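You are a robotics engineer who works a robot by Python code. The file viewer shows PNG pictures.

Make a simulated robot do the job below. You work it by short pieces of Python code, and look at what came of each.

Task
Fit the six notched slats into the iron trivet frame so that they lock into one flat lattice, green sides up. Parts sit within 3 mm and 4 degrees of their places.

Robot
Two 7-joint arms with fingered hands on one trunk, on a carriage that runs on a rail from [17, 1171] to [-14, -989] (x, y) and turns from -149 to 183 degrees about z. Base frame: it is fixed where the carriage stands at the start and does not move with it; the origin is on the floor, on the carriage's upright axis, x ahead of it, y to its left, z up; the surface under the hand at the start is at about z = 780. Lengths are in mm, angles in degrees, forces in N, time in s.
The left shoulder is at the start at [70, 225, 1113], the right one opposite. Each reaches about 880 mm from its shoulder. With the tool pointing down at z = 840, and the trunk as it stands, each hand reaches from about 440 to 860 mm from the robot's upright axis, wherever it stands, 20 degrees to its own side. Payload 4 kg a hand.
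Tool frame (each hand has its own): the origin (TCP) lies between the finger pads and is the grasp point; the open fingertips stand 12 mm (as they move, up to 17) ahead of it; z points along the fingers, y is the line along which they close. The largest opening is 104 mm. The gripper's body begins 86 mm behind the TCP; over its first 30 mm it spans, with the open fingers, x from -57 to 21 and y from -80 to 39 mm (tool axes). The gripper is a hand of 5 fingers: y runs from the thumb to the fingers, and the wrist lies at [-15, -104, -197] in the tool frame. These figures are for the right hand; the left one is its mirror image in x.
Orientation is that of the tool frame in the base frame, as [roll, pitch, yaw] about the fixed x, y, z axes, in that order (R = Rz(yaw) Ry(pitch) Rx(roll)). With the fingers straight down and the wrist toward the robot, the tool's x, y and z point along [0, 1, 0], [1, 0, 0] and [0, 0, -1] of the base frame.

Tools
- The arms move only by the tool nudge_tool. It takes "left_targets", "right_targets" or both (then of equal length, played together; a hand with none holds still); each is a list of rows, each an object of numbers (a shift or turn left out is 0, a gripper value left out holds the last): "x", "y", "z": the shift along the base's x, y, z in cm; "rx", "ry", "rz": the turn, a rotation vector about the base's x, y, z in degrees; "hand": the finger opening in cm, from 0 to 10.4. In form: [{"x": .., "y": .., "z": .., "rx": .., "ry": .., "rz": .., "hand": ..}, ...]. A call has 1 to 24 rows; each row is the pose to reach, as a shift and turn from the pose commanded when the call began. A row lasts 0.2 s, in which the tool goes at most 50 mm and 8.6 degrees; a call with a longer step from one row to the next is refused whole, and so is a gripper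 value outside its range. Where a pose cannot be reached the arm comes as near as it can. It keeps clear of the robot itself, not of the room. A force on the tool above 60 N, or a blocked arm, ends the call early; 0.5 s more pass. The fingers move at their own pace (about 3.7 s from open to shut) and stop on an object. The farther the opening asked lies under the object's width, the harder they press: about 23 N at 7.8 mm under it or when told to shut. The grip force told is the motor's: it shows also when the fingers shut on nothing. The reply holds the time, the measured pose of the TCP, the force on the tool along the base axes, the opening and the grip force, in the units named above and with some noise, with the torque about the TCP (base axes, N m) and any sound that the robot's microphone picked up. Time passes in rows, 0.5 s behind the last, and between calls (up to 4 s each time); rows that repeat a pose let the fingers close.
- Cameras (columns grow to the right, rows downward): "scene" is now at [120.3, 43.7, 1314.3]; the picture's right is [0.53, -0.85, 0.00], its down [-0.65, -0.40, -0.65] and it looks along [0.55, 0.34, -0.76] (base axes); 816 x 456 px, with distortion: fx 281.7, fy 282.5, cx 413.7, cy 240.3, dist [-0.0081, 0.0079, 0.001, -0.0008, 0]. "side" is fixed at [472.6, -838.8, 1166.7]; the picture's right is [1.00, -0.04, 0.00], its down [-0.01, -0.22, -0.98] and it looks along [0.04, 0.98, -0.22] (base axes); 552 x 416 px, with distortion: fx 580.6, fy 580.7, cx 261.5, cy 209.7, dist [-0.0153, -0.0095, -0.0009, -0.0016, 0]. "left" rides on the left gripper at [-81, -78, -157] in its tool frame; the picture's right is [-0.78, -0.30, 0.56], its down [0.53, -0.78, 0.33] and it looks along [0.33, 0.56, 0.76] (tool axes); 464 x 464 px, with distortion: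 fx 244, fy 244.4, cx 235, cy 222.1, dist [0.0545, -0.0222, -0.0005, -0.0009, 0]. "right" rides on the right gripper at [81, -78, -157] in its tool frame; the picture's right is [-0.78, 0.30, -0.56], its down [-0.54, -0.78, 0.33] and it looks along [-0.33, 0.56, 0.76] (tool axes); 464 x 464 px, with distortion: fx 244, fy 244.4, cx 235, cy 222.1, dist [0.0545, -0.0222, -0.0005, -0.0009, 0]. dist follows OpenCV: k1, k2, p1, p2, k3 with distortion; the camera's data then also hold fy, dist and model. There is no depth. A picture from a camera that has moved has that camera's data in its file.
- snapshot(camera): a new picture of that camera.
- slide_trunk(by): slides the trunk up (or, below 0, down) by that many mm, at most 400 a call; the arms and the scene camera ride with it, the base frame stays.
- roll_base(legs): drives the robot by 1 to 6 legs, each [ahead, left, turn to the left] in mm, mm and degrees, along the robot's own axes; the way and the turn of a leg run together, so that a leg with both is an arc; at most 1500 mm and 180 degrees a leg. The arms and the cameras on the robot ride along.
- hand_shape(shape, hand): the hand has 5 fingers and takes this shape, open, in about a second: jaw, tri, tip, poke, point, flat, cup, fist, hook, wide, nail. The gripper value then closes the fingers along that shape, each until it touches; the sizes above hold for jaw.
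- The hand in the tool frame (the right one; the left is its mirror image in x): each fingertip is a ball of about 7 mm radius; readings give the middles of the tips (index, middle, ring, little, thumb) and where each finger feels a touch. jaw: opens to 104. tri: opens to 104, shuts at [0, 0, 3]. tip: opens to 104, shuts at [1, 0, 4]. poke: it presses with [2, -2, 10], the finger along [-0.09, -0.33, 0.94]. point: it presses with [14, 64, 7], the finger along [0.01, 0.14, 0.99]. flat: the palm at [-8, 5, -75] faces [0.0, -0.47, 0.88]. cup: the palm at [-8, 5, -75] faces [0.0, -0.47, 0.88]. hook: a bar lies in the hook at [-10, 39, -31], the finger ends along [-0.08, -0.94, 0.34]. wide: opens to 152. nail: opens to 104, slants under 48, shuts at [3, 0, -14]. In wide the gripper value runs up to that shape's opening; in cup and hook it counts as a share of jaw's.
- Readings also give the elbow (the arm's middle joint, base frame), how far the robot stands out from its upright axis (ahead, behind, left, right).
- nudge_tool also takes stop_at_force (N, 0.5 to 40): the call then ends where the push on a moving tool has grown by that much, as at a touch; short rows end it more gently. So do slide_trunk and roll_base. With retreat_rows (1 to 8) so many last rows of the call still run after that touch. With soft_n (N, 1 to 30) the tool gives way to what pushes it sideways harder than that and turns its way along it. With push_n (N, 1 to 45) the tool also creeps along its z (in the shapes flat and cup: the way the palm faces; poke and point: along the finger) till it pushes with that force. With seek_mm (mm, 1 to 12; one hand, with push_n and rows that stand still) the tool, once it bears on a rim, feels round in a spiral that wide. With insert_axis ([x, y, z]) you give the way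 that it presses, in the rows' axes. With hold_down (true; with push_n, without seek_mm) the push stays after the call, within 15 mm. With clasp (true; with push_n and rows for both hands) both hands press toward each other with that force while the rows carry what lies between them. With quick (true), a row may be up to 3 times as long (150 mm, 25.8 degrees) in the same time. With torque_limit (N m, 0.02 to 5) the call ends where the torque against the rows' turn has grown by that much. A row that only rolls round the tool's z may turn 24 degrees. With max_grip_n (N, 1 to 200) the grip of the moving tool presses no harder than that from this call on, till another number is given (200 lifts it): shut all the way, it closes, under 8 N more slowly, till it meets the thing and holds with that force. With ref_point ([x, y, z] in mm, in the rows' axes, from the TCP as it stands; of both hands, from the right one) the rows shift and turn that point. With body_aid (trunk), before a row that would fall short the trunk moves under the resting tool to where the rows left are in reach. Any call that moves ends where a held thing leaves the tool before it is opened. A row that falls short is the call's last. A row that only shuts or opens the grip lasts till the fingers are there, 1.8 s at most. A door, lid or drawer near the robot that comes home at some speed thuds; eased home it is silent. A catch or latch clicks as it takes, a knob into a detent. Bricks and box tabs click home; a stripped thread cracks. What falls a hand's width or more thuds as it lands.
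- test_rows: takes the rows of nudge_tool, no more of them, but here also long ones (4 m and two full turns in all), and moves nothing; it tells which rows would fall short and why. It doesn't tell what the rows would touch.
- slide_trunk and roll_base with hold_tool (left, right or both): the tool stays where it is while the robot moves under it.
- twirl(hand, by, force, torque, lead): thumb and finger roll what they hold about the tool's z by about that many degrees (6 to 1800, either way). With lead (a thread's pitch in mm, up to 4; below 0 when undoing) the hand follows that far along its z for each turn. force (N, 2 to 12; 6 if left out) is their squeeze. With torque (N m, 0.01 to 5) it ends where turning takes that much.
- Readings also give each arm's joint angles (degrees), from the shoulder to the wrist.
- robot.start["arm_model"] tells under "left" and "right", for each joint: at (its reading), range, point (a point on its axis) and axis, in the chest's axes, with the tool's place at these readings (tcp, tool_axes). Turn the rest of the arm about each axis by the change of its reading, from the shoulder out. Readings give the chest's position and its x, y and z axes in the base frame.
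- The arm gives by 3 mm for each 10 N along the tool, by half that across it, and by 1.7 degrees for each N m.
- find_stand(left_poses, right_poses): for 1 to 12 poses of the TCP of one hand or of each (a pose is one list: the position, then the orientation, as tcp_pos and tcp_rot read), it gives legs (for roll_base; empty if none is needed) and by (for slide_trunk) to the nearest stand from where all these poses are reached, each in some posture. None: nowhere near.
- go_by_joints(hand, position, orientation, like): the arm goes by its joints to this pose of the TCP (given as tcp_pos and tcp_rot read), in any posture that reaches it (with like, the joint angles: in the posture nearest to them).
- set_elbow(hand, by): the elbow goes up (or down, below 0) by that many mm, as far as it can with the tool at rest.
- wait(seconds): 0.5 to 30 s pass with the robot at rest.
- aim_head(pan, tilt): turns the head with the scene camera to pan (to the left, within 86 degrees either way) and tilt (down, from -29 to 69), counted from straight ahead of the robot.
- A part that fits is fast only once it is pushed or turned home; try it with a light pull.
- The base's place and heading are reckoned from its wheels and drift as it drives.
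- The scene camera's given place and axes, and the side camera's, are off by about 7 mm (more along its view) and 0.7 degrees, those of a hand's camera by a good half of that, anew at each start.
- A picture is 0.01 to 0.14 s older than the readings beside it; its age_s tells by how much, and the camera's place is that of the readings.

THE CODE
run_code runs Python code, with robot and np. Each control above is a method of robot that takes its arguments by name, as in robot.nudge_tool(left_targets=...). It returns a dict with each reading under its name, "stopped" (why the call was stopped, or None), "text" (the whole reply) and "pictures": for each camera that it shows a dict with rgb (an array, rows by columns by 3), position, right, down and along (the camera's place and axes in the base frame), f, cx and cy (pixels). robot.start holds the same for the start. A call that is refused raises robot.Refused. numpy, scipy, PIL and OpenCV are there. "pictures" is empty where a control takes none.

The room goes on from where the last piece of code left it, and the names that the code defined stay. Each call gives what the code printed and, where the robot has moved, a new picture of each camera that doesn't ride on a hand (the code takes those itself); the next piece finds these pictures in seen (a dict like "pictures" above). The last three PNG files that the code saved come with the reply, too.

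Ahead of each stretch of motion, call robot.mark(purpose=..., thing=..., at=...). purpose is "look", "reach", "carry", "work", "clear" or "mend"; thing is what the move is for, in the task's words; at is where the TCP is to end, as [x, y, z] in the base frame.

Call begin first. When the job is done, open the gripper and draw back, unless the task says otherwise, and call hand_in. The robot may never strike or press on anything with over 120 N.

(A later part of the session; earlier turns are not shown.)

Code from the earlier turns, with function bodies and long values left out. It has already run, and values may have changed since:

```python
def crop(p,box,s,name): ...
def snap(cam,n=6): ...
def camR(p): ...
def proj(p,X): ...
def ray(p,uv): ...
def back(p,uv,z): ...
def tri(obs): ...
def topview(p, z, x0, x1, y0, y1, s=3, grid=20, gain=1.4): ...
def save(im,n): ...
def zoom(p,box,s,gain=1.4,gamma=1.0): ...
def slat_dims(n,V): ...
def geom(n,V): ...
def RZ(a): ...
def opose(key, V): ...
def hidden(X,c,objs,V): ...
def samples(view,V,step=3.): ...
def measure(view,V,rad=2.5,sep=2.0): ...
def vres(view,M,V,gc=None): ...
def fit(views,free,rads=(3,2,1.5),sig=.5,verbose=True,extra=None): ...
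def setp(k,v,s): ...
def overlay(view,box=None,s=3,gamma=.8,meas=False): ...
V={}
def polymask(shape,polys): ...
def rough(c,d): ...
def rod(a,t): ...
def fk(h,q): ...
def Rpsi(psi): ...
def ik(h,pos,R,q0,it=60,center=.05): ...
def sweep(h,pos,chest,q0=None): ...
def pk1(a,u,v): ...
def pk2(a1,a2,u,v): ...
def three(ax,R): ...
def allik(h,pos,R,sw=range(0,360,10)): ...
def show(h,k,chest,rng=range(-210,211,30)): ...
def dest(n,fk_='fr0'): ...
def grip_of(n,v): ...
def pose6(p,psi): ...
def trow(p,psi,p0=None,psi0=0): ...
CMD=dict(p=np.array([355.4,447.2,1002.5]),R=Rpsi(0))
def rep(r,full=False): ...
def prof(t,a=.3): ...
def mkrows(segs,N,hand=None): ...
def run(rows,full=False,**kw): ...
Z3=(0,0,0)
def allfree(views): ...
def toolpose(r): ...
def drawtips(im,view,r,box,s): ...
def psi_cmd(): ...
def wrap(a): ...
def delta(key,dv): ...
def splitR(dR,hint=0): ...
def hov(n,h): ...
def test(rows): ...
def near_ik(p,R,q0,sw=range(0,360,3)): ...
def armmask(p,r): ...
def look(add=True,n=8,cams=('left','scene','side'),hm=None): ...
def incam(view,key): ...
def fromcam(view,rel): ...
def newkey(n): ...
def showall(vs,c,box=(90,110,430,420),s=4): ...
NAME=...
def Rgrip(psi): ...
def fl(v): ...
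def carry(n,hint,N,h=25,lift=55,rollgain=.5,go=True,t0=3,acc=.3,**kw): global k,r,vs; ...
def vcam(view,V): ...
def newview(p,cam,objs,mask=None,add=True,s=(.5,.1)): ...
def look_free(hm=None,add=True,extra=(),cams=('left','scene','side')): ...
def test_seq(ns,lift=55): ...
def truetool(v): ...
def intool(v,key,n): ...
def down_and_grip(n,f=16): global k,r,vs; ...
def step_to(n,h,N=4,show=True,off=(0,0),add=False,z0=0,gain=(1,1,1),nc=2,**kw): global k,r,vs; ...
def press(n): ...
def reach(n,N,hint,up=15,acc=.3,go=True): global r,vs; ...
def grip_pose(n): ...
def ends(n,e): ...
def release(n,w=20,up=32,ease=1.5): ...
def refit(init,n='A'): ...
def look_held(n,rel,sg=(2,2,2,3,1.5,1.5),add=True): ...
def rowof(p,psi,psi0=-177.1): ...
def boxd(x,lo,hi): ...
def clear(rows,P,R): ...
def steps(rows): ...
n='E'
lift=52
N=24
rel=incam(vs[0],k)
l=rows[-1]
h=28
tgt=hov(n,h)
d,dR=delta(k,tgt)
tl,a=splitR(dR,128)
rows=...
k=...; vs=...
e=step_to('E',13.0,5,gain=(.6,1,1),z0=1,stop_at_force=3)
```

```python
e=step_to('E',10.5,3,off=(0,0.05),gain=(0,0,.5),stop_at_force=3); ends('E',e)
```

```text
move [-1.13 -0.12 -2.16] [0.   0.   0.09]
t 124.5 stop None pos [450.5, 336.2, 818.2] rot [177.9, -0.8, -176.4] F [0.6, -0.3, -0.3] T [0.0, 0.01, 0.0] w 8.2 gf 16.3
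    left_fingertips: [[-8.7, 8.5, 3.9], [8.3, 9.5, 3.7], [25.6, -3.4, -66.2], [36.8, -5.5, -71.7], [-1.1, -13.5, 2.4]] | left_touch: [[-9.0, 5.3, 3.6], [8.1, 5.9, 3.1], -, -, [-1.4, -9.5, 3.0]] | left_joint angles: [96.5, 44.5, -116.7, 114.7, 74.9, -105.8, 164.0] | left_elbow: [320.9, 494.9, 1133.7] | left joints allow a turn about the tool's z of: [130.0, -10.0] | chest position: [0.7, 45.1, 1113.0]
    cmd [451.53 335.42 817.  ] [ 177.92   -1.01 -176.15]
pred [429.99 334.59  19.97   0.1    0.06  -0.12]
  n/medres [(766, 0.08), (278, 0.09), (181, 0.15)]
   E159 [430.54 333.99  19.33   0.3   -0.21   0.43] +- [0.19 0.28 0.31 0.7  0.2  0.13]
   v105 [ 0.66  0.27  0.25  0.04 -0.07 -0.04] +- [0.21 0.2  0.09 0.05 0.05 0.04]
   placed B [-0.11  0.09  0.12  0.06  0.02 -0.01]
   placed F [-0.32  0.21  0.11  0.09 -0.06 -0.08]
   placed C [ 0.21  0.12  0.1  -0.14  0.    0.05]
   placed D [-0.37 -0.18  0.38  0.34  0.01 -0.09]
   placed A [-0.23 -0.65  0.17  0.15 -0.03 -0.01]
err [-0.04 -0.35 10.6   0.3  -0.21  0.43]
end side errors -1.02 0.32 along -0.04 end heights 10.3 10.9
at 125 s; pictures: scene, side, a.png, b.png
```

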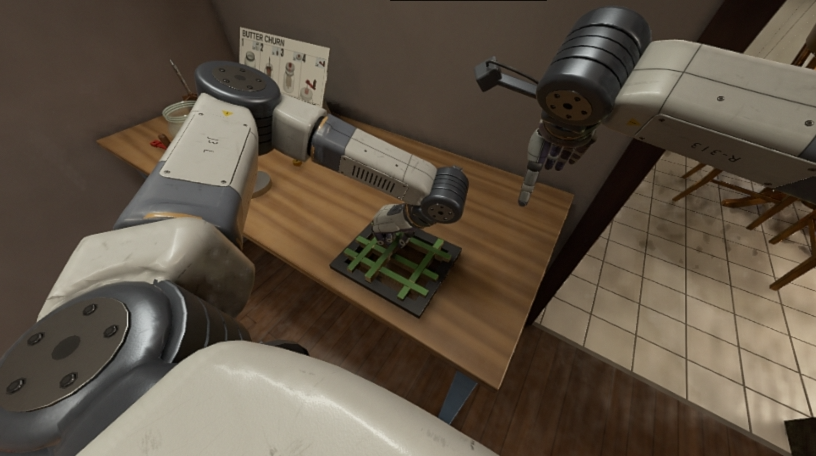

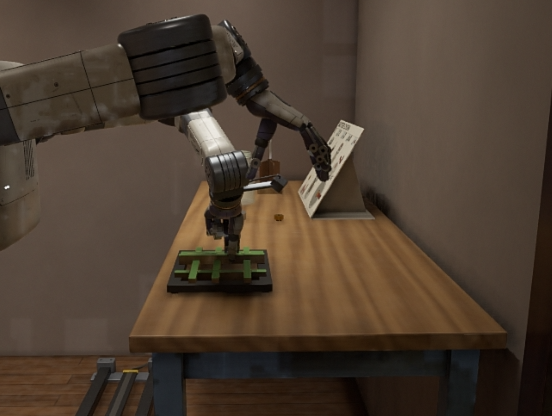

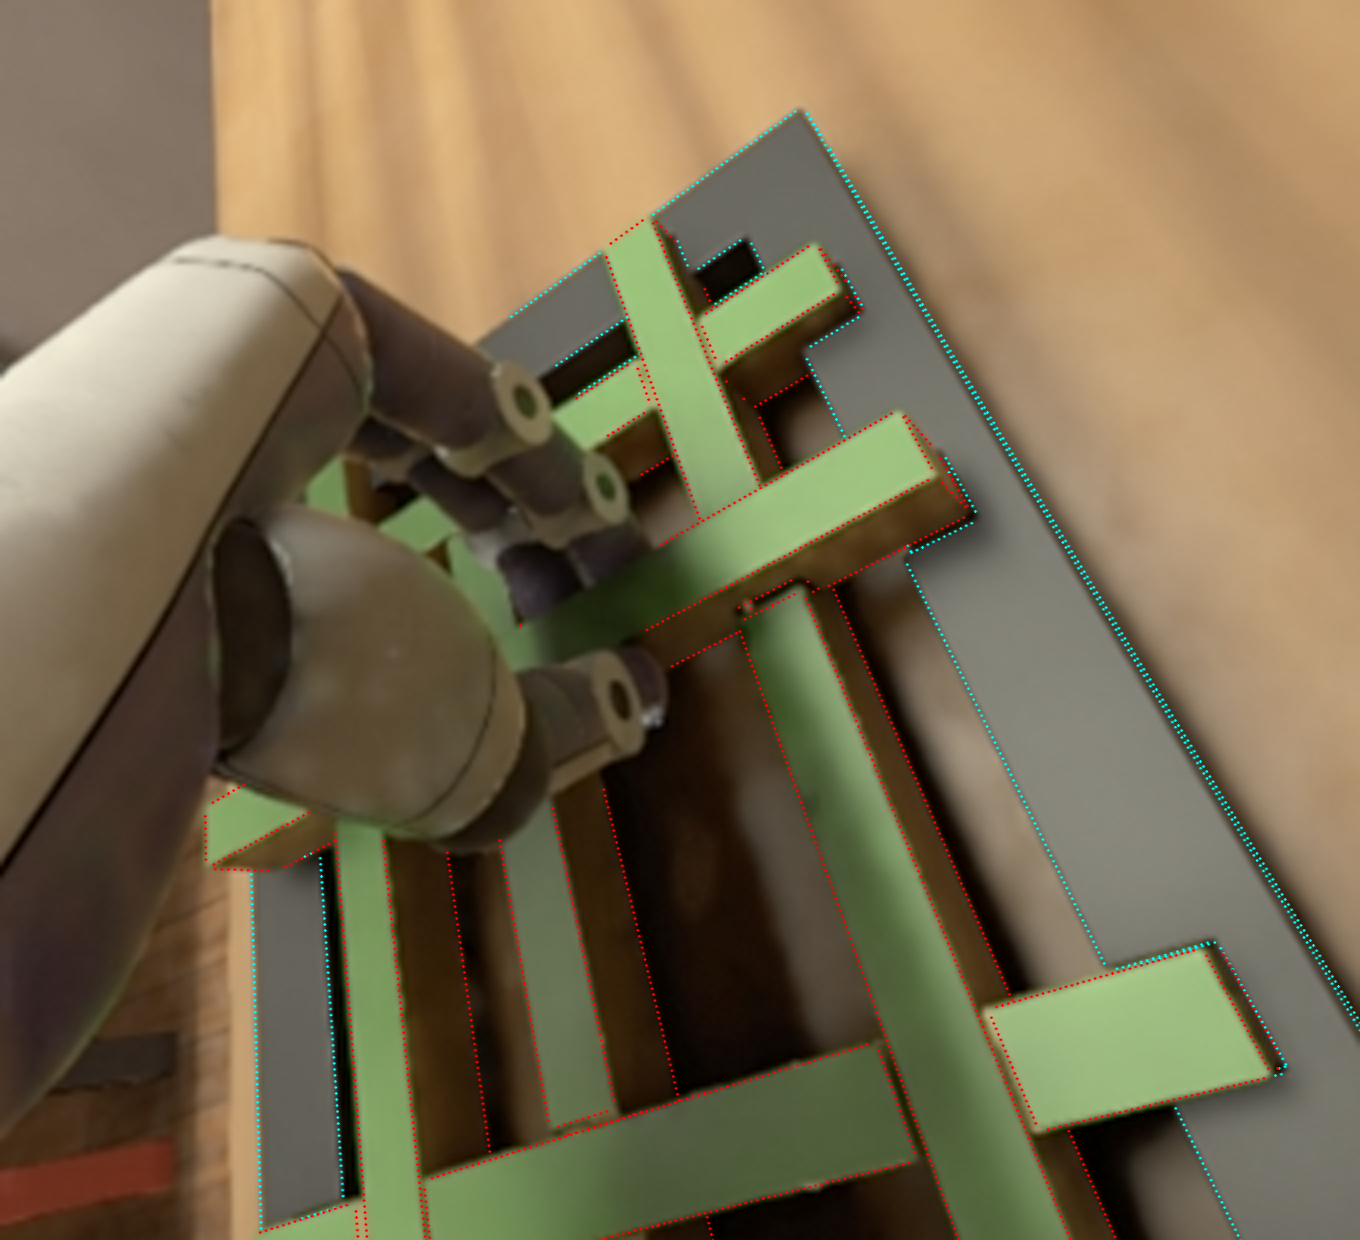

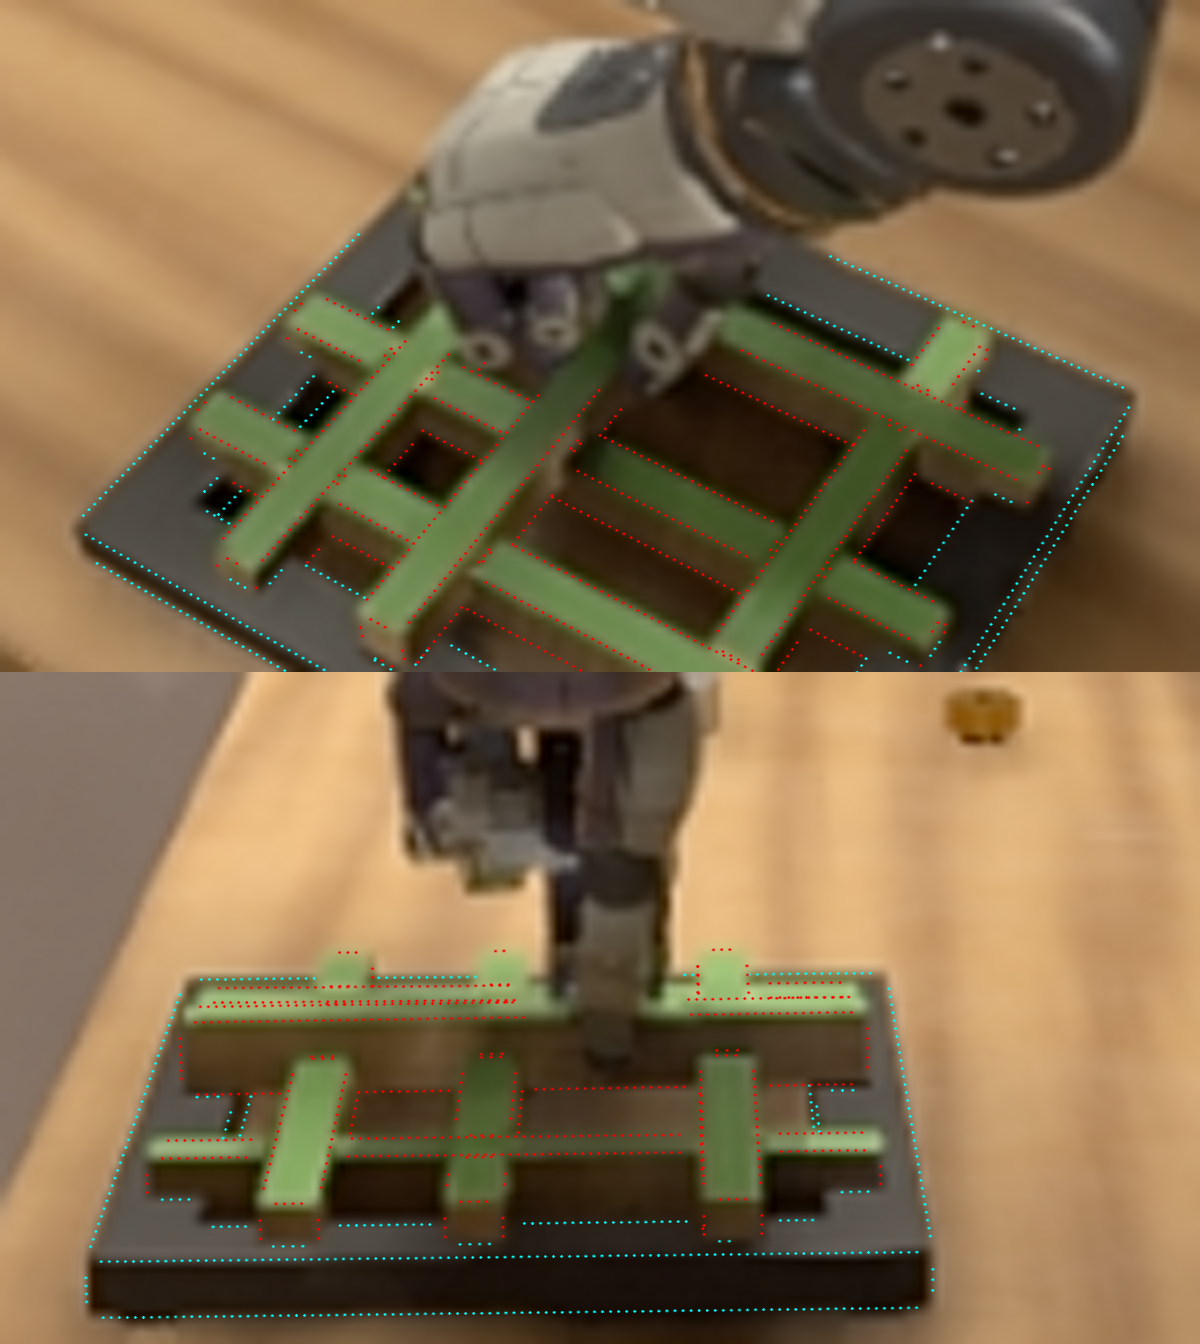

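```python
e=step_to('E',6.8,5,off=(0,0.0),gain=(0,.5,1.15),z0=2,stop_at_force=3); ends('E',e)
```

```text
move [ 0.08  0.17 -3.84] [-0.    0.1  -0.49]
t 126.1 stop None pos [450.9, 336.7, 813.1] rot [177.9, -0.9, -176.4] F [-0.7, -0.3, -0.4] T [0.04, 0.01, 0.02] w 8.2 gf 16.3
    left_fingertips: [[-8.7, 8.5, 3.9], [8.2, 10.4, 2.5], [25.6, -3.4, -66.2], [36.8, -5.5, -71.7], [-1.1, -13.5, 2.4]] | left_touch: [[-9.3, 4.5, 4.4], [7.8, 5.8, 2.9], -, -, [-0.8, -8.6, 2.9]] | left_joint angles: [95.9, 44.4, -116.8, 114.3, 74.4, -105.4, 163.9] | left_elbow: [326.3, 494.0, 1130.0] | left joints allow a turn about the tool's z of: [130.0, -10.0] | chest position: [0.5, 45.0, 1113.0]
    cmd [451.4  335.36 813.11] [ 177.91   -1.11 -176.64]
pred [431.63 333.35  16.19   0.41  -0.18   0.52]
  n/medres [(765, 0.1), (265, 0.09), (178, 0.16)]
   E165 [430.35 334.24  15.86   0.09   1.99   0.32] +- [0.23 0.38 0.39 0.91 0.3  0.16]
   v107 [ 0.08  0.09  1.73 -0.04 -0.03 -0.12] +- [0.2  0.18 0.08 0.05 0.05 0.04]
   placed B [-0.04  0.04  0.12  0.06  0.02  0.03]
   placed F [-0.2   0.22 -0.01  0.14 -0.06 -0.1 ]
   placed C [ 0.37  0.14  0.15 -0.35  0.03  0.05]
   placed D [-0.33 -0.13  0.37  0.31  0.03 -0.13]
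   placed A [ 0.03 -0.55  0.21  0.1  -0.02 -0.04]
err [-0.23 -0.11  7.14  0.09  1.99  0.32]
end side errors -0.62 0.39 along -0.23 end heights 10.3 4.0
at 126 s; pictures: scene, side, a.png, b.png
```

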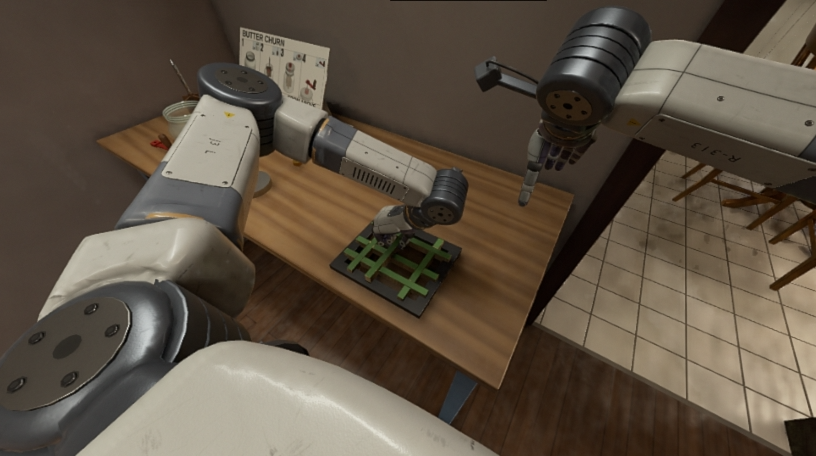

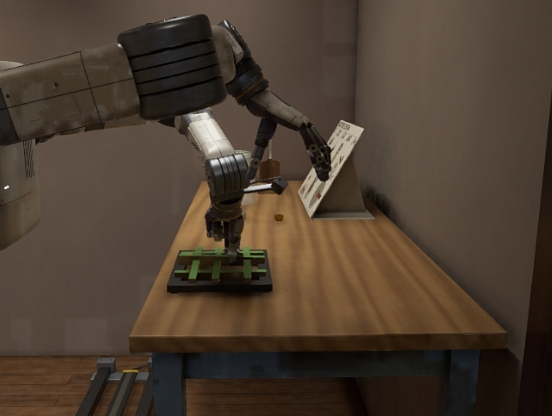

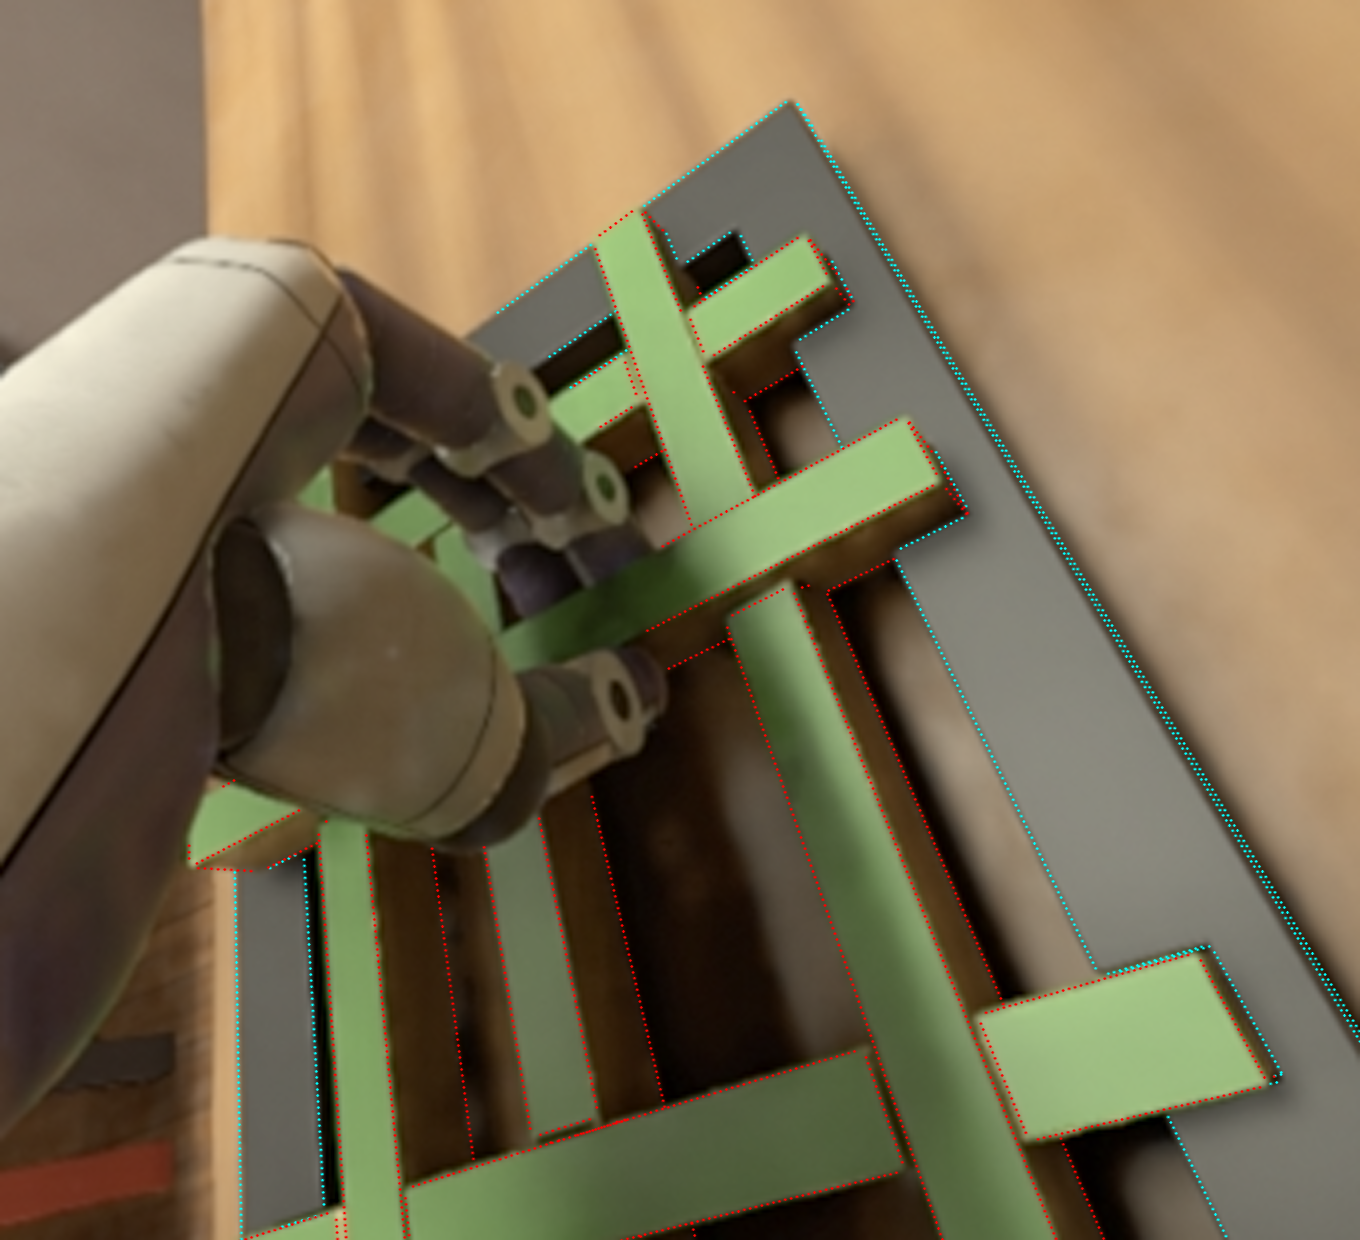

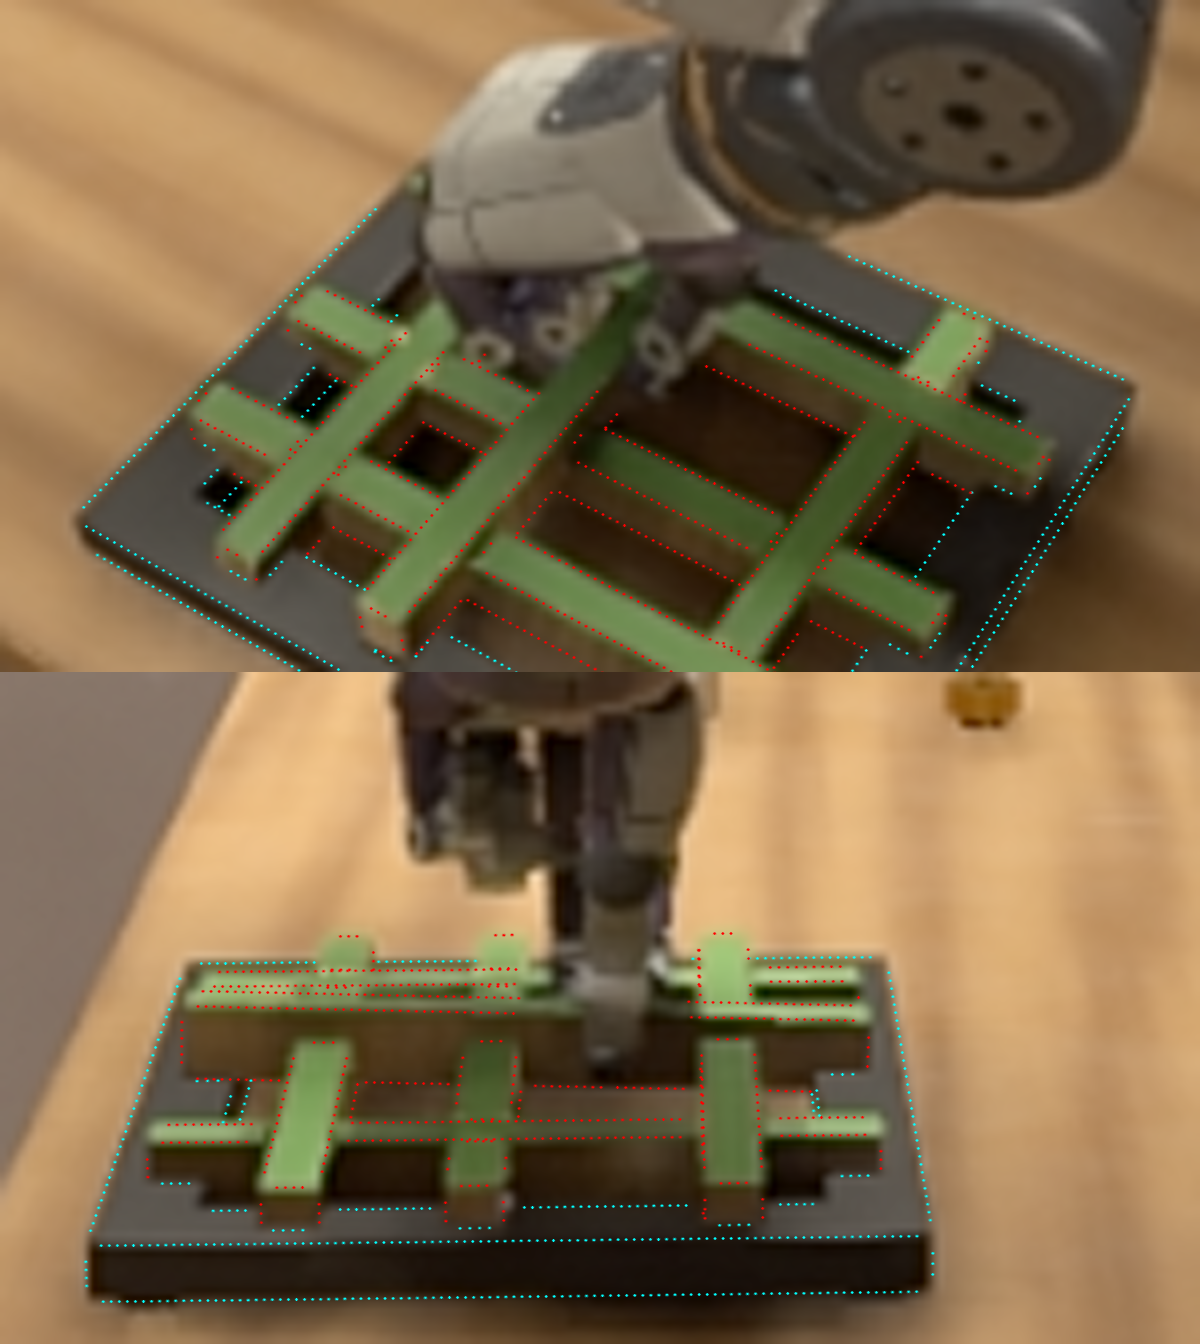

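```python
e=step_to('E',6.5,3,off=(0.25,0.1),gain=(0,.7,2.0),nc=3,stop_at_force=4); ends('E',e)
```

```text
move [ 0.1  -0.03 -0.12] [ 0.   -1.39 -0.64]
t 127.0 stop None pos [450.3, 336.8, 813.2] rot [177.9, 0.2, -177.1] F [-0.3, -0.8, -0.5] T [-0.03, 0.0, 0.01] w 8.2 gf 15.9
    left_fingertips: [[-8.7, 8.5, 3.9], [8.2, 10.4, 2.5], [25.6, -3.4, -66.2], [36.8, -5.5, -71.7], [-1.1, -13.5, 2.4]] | left_touch: [[-9.2, 5.8, 4.1], [8.3, 6.6, 2.5], -, -, [-1.1, -9.2, 3.5]] | left_joint angles: [96.0, 44.8, -117.0, 115.4, 73.2, -105.2, 164.4] | left_elbow: [322.5, 497.5, 1132.0] | left joints allow a turn about the tool's z of: [130.0, -10.0] | chest position: [0.7, 45.2, 1113.0]
    cmd [451.96 335.51 812.33] [ 177.99    0.28 -177.28]
pred [431.74 333.89  14.73   0.04   0.86  -0.37]
  n/medres [(750, 0.09), (269, 0.1), (179, 0.14)]
   E171 [430.63 335.23  14.97   0.29   0.23  -0.09] +- [0.21 0.37 0.35 0.87 0.24 0.14]
   v109 [-1.3  -0.36  0.68 -0.06  0.17 -0.07] +- [0.2  0.18 0.08 0.05 0.05 0.04]
   placed B [-0.03  0.27  0.12 -0.03  0.02  0.07]
   placed F [-0.16  0.28 -0.03  0.08 -0.06 -0.08]
   placed C [ 0.32  0.25  0.13 -0.22  0.02  0.06]
   placed D [-0.24 -0.08  0.4   0.27  0.03 -0.16]
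   placed A [ 0.15 -0.46  0.26  0.07  0.01 -0.04]
err [ 0.05  0.88  6.24  0.29  0.23 -0.09]
end side errors 1.02 0.75 along 0.05 end heights 6.6 5.9
at 127 s; pictures: scene, side, a.png, b.png
```

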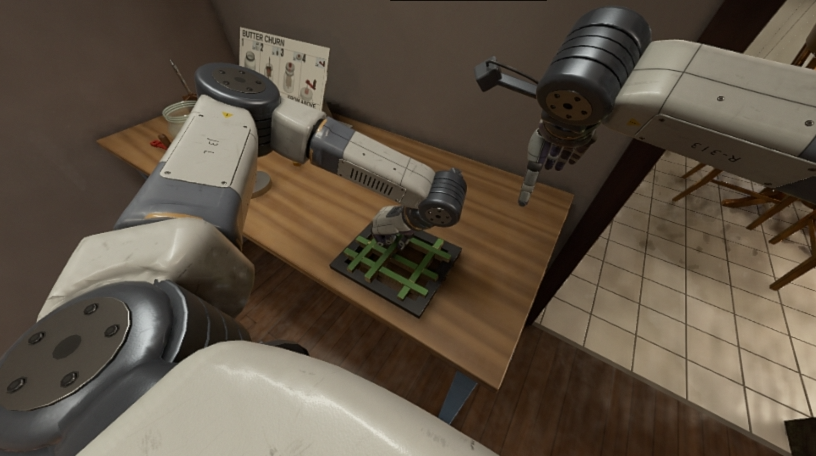

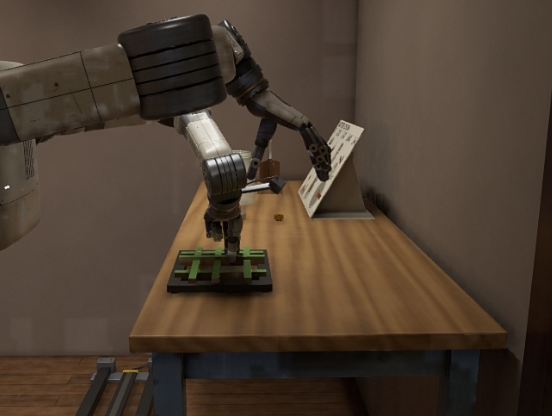

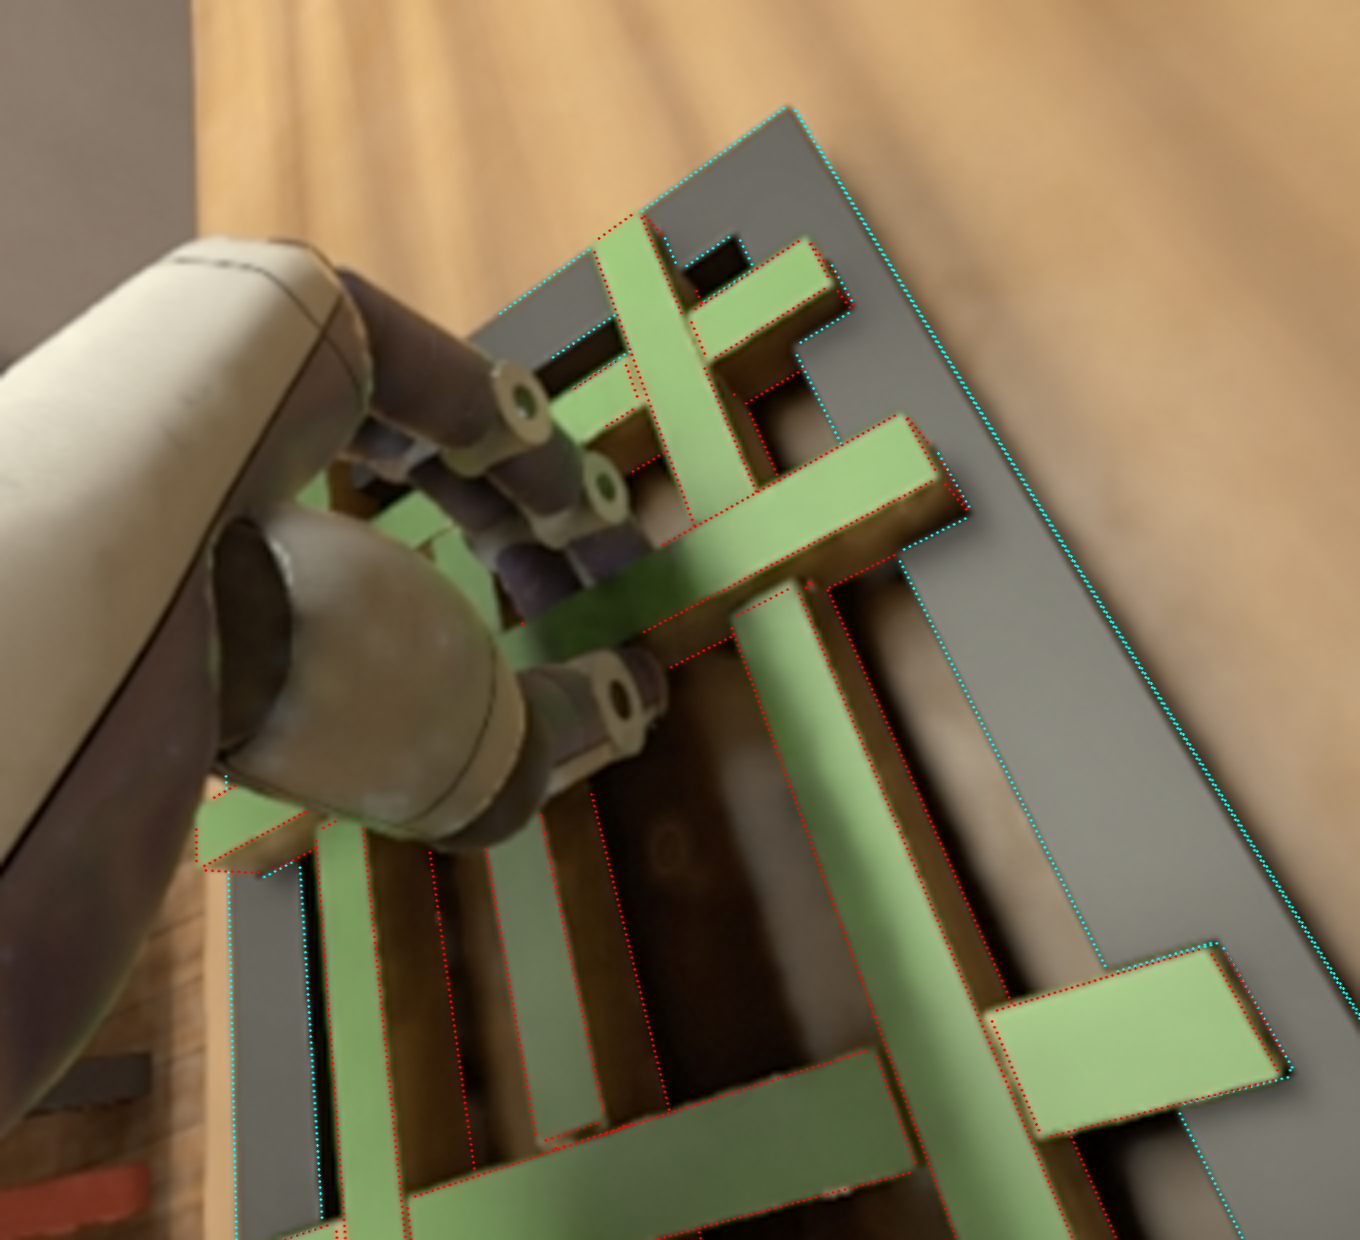

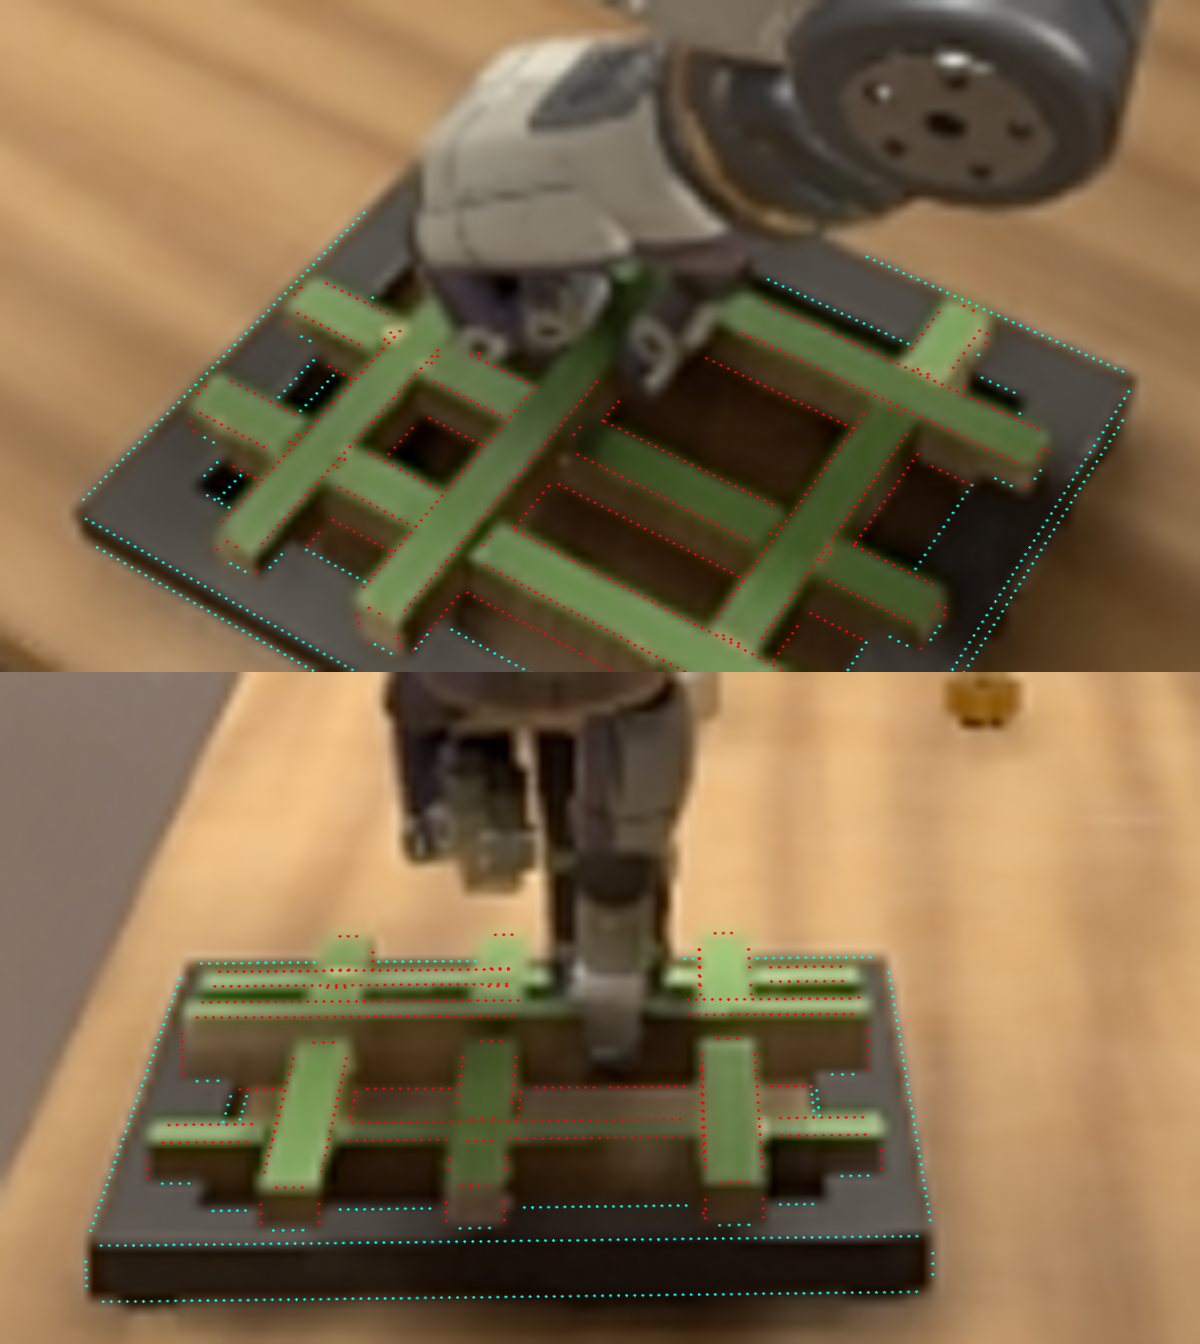

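```python
robot.mark(purpose='work',thing=NAME['E'],at=fl(CMD['p']-[0,0,V[k][2]-8.9]))
e=step_to('E',-2.4,5,off=(0,.35),gain=(.5,.5,0),stop_at_force=6,add=True);ends('E',e)
```

```text
move [-0.08 -0.49 -8.6 ] [-0.15 -0.12  0.  ]
t 128.6 stop None pos [449.9, 336.2, 806.0] rot [178.1, 0.6, -177.3] F [-0.6, 0.1, 2.8] T [0.03, 0.01, -0.03] w 9.1 gf 15.9
    left_fingertips: [[-9.3, 10.0, 4.6], [9.0, 10.9, 2.9], [25.6, -3.4, -66.2], [36.8, -5.5, -71.7], [0.9, -12.9, 3.0]] | left_touch: [[-8.8, 4.7, 3.9], [8.5, 5.8, 3.4], -, -, [-1.2, -7.8, 3.1]] | left_joint angles: [95.1, 44.6, -117.2, 115.2, 72.1, -104.5, 164.8] | left_elbow: [322.3, 495.7, 1126.7] | left joints allow a turn about the tool's z of: [120.0, -10.0] | chest position: [0.4, 45.0, 1113.0]
    cmd [451.38 335.76 803.87] [ 178.14    0.39 -177.28]
pred [431.01 334.17   8.92   0.18  -0.29  -0.34]
  n/medres [(761, 0.09), (264, 0.09), (179, 0.19)]
   E177 [430.93 334.56   9.12   1.35  -0.48  -0.37] +- [0.24 0.45 0.49 0.92 0.3  0.17]
   v111 [ 0.75 -0.09  0.43  0.04 -0.   -0.05] +- [0.19 0.18 0.08 0.05 0.05 0.04]
   placed B [-0.03  0.38  0.15 -0.01 -0.01  0.08]
   placed F [-0.18  0.35 -0.    0.07 -0.05 -0.1 ]
   placed C [ 0.33  0.27  0.12 -0.18  0.02  0.05]
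   placed D [-0.16  0.05  0.33  0.28 -0.02 -0.12]
   placed A [ 0.22 -0.24  0.22  0.15 -0.04 -0.09]
err [ 0.35  0.21  0.4   1.35 -0.48 -0.37]
end side errors 0.79 -0.37 along 0.35 end heights -0.4 1.1
at 129 s; pictures: scene, side, a.png, b.png
```

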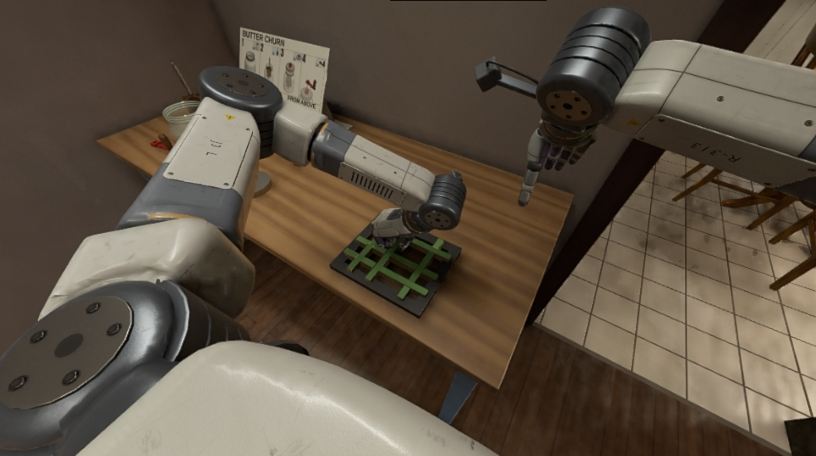

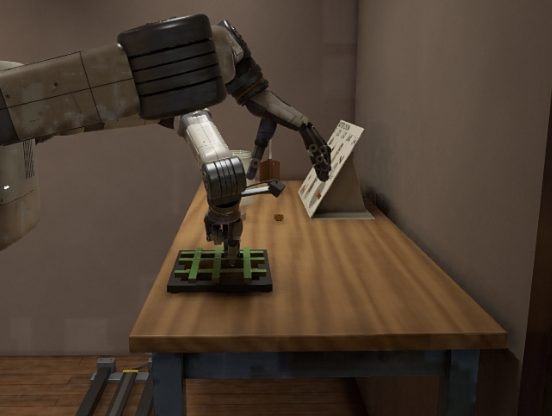

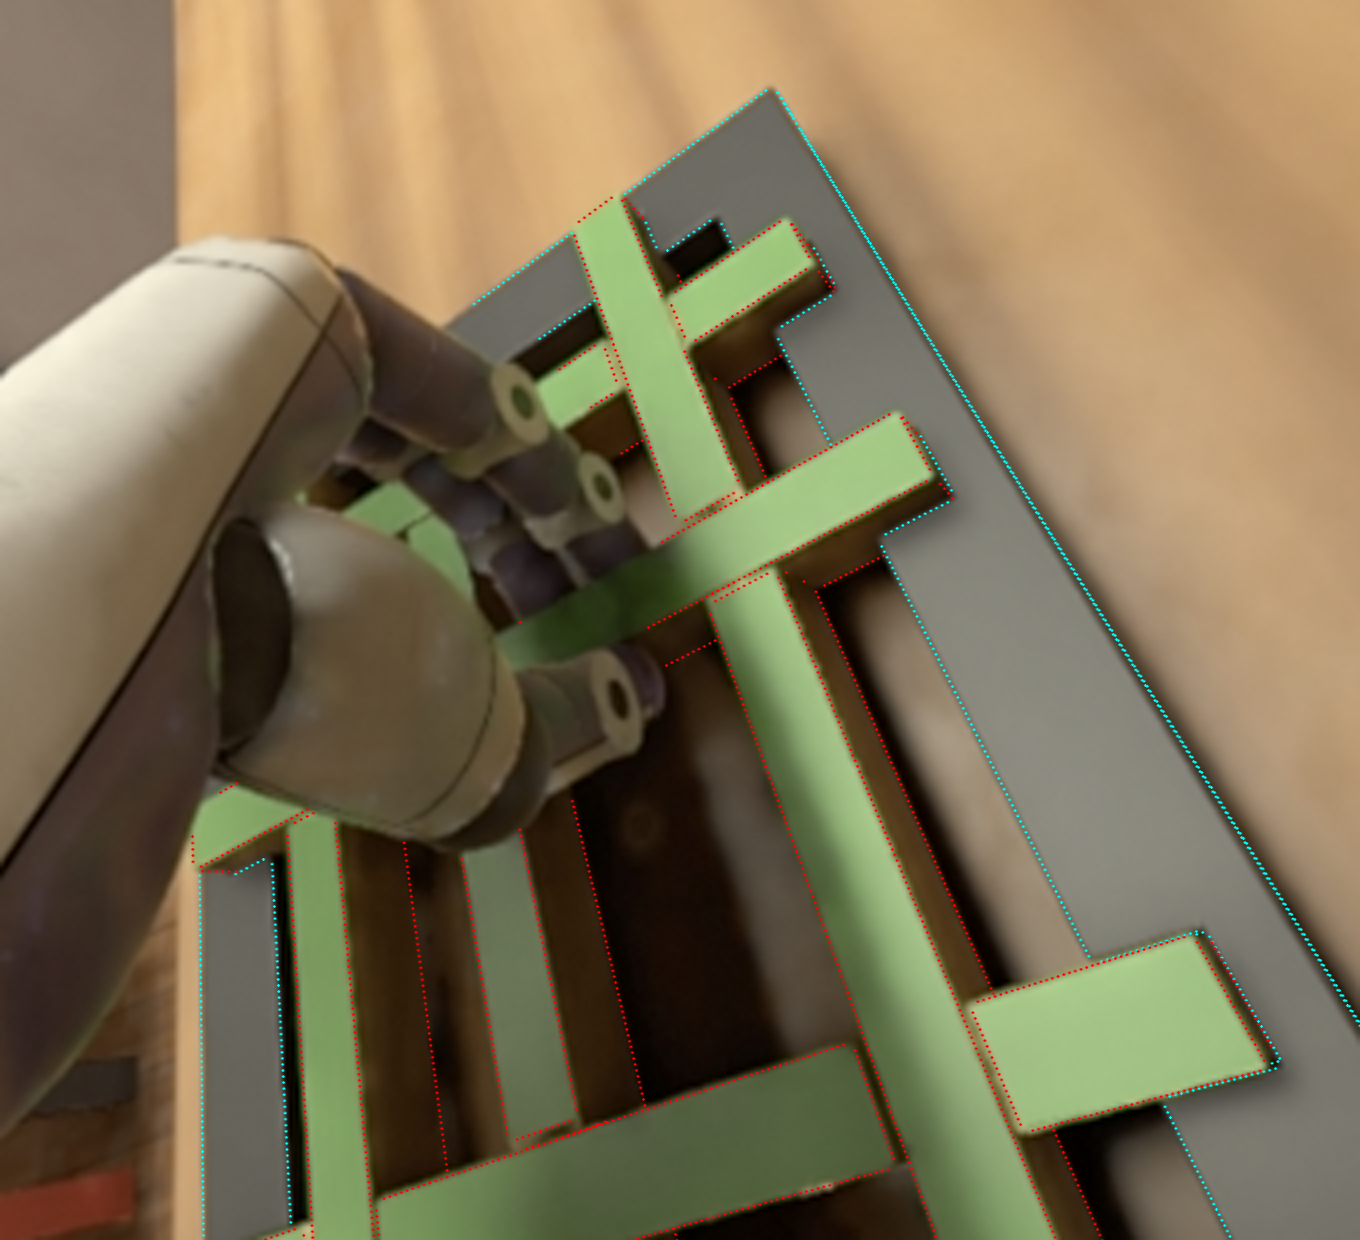

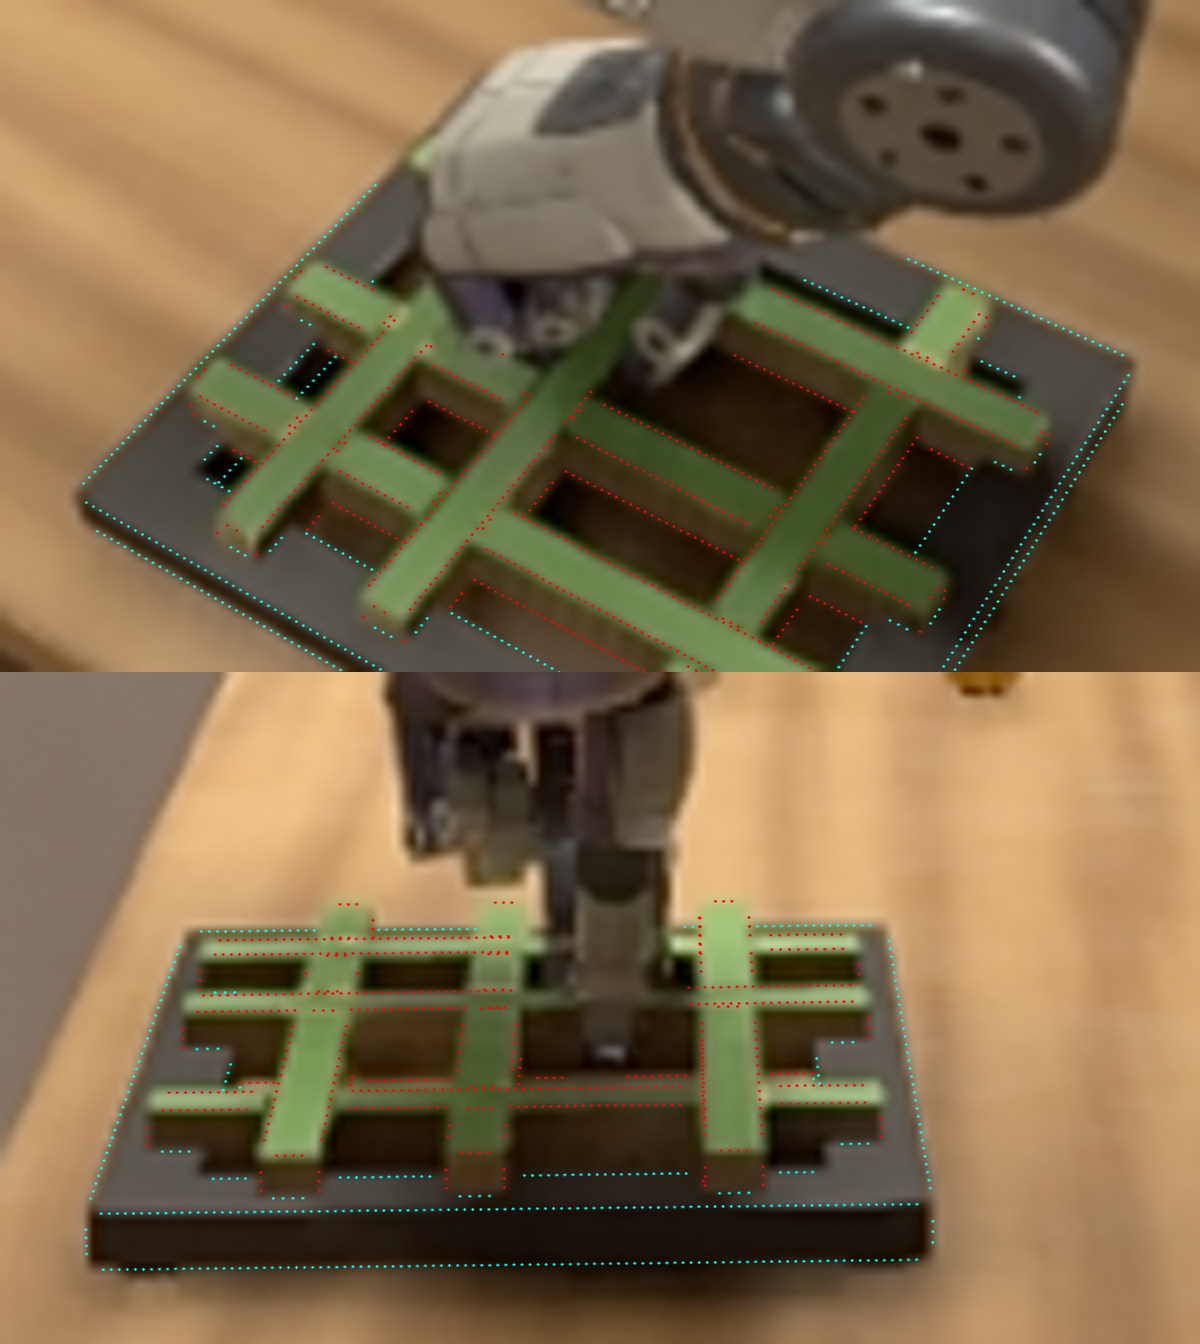

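```python
rel=incam(vs[0],k)
r=run(mkrows([([0,0,-2.0],Z3,0,2)],2),stop_at_force=7)
vs,k=look_held('E',rel,add=False);e=V[k]-hov('E',0);print('err',e);ends('E',e);showall(vs,CMD['p'])
```

```text
t 129.2 stop None pos [449.9, 336.2, 805.7] rot [177.9, 0.6, -177.4] F [-1.6, 1.6, 6.7] T [0.04, 0.0, -0.03] w 9.2 gf 16.4
    left_fingertips: [[-9.3, 10.0, 4.6], [9.0, 10.9, 2.9], [25.6, -3.4, -66.2], [36.8, -5.5, -71.7], [-0.4, -13.1, 2.2]] | left_touch: [[-9.2, 5.3, 3.6], [8.8, 6.3, 3.0], -, -, [-1.1, -7.7, 3.5]] | left_joint angles: [95.0, 44.5, -117.2, 115.1, 71.9, -104.7, 164.9] | left_elbow: [326.5, 492.8, 1126.1] | left joints allow a turn about the tool's z of: [120.0, -10.0] | chest position: [0.7, 44.8, 1113.1]
    cmd [451.38 335.76 801.87] [ 178.14    0.39 -177.28]
pred [430.41 335.6    8.41   1.57  -0.55  -0.21]
  n/medres [(773, 0.09), (270, 0.1), (179, 0.18)]
   E183 [430.96 334.54   9.15   1.38  -0.62  -0.4 ] +- [0.24 0.46 0.48 0.92 0.3  0.18]
   v113 [ 0.29  0.52 -1.04 -0.05 -0.08 -0.16] +- [0.2  0.18 0.08 0.05 0.05 0.04]
   placed B [-0.03  0.46  0.16  0.03 -0.01  0.09]
   placed F [-0.11  0.36  0.02  0.09 -0.06 -0.05]
   placed C [ 0.31  0.24  0.14 -0.24  0.04  0.05]
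   placed D [-0.2   0.09  0.32  0.33 -0.01 -0.12]
   placed A [ 0.23 -0.09  0.19  0.16 -0.04 -0.05]
err [ 0.38  0.2   0.42  1.38 -0.62 -0.4 ]
end side errors 0.83 -0.43 along 0.38 end heights -0.5 1.4
at 129 s; pictures: scene, side, a.png, b.png
```

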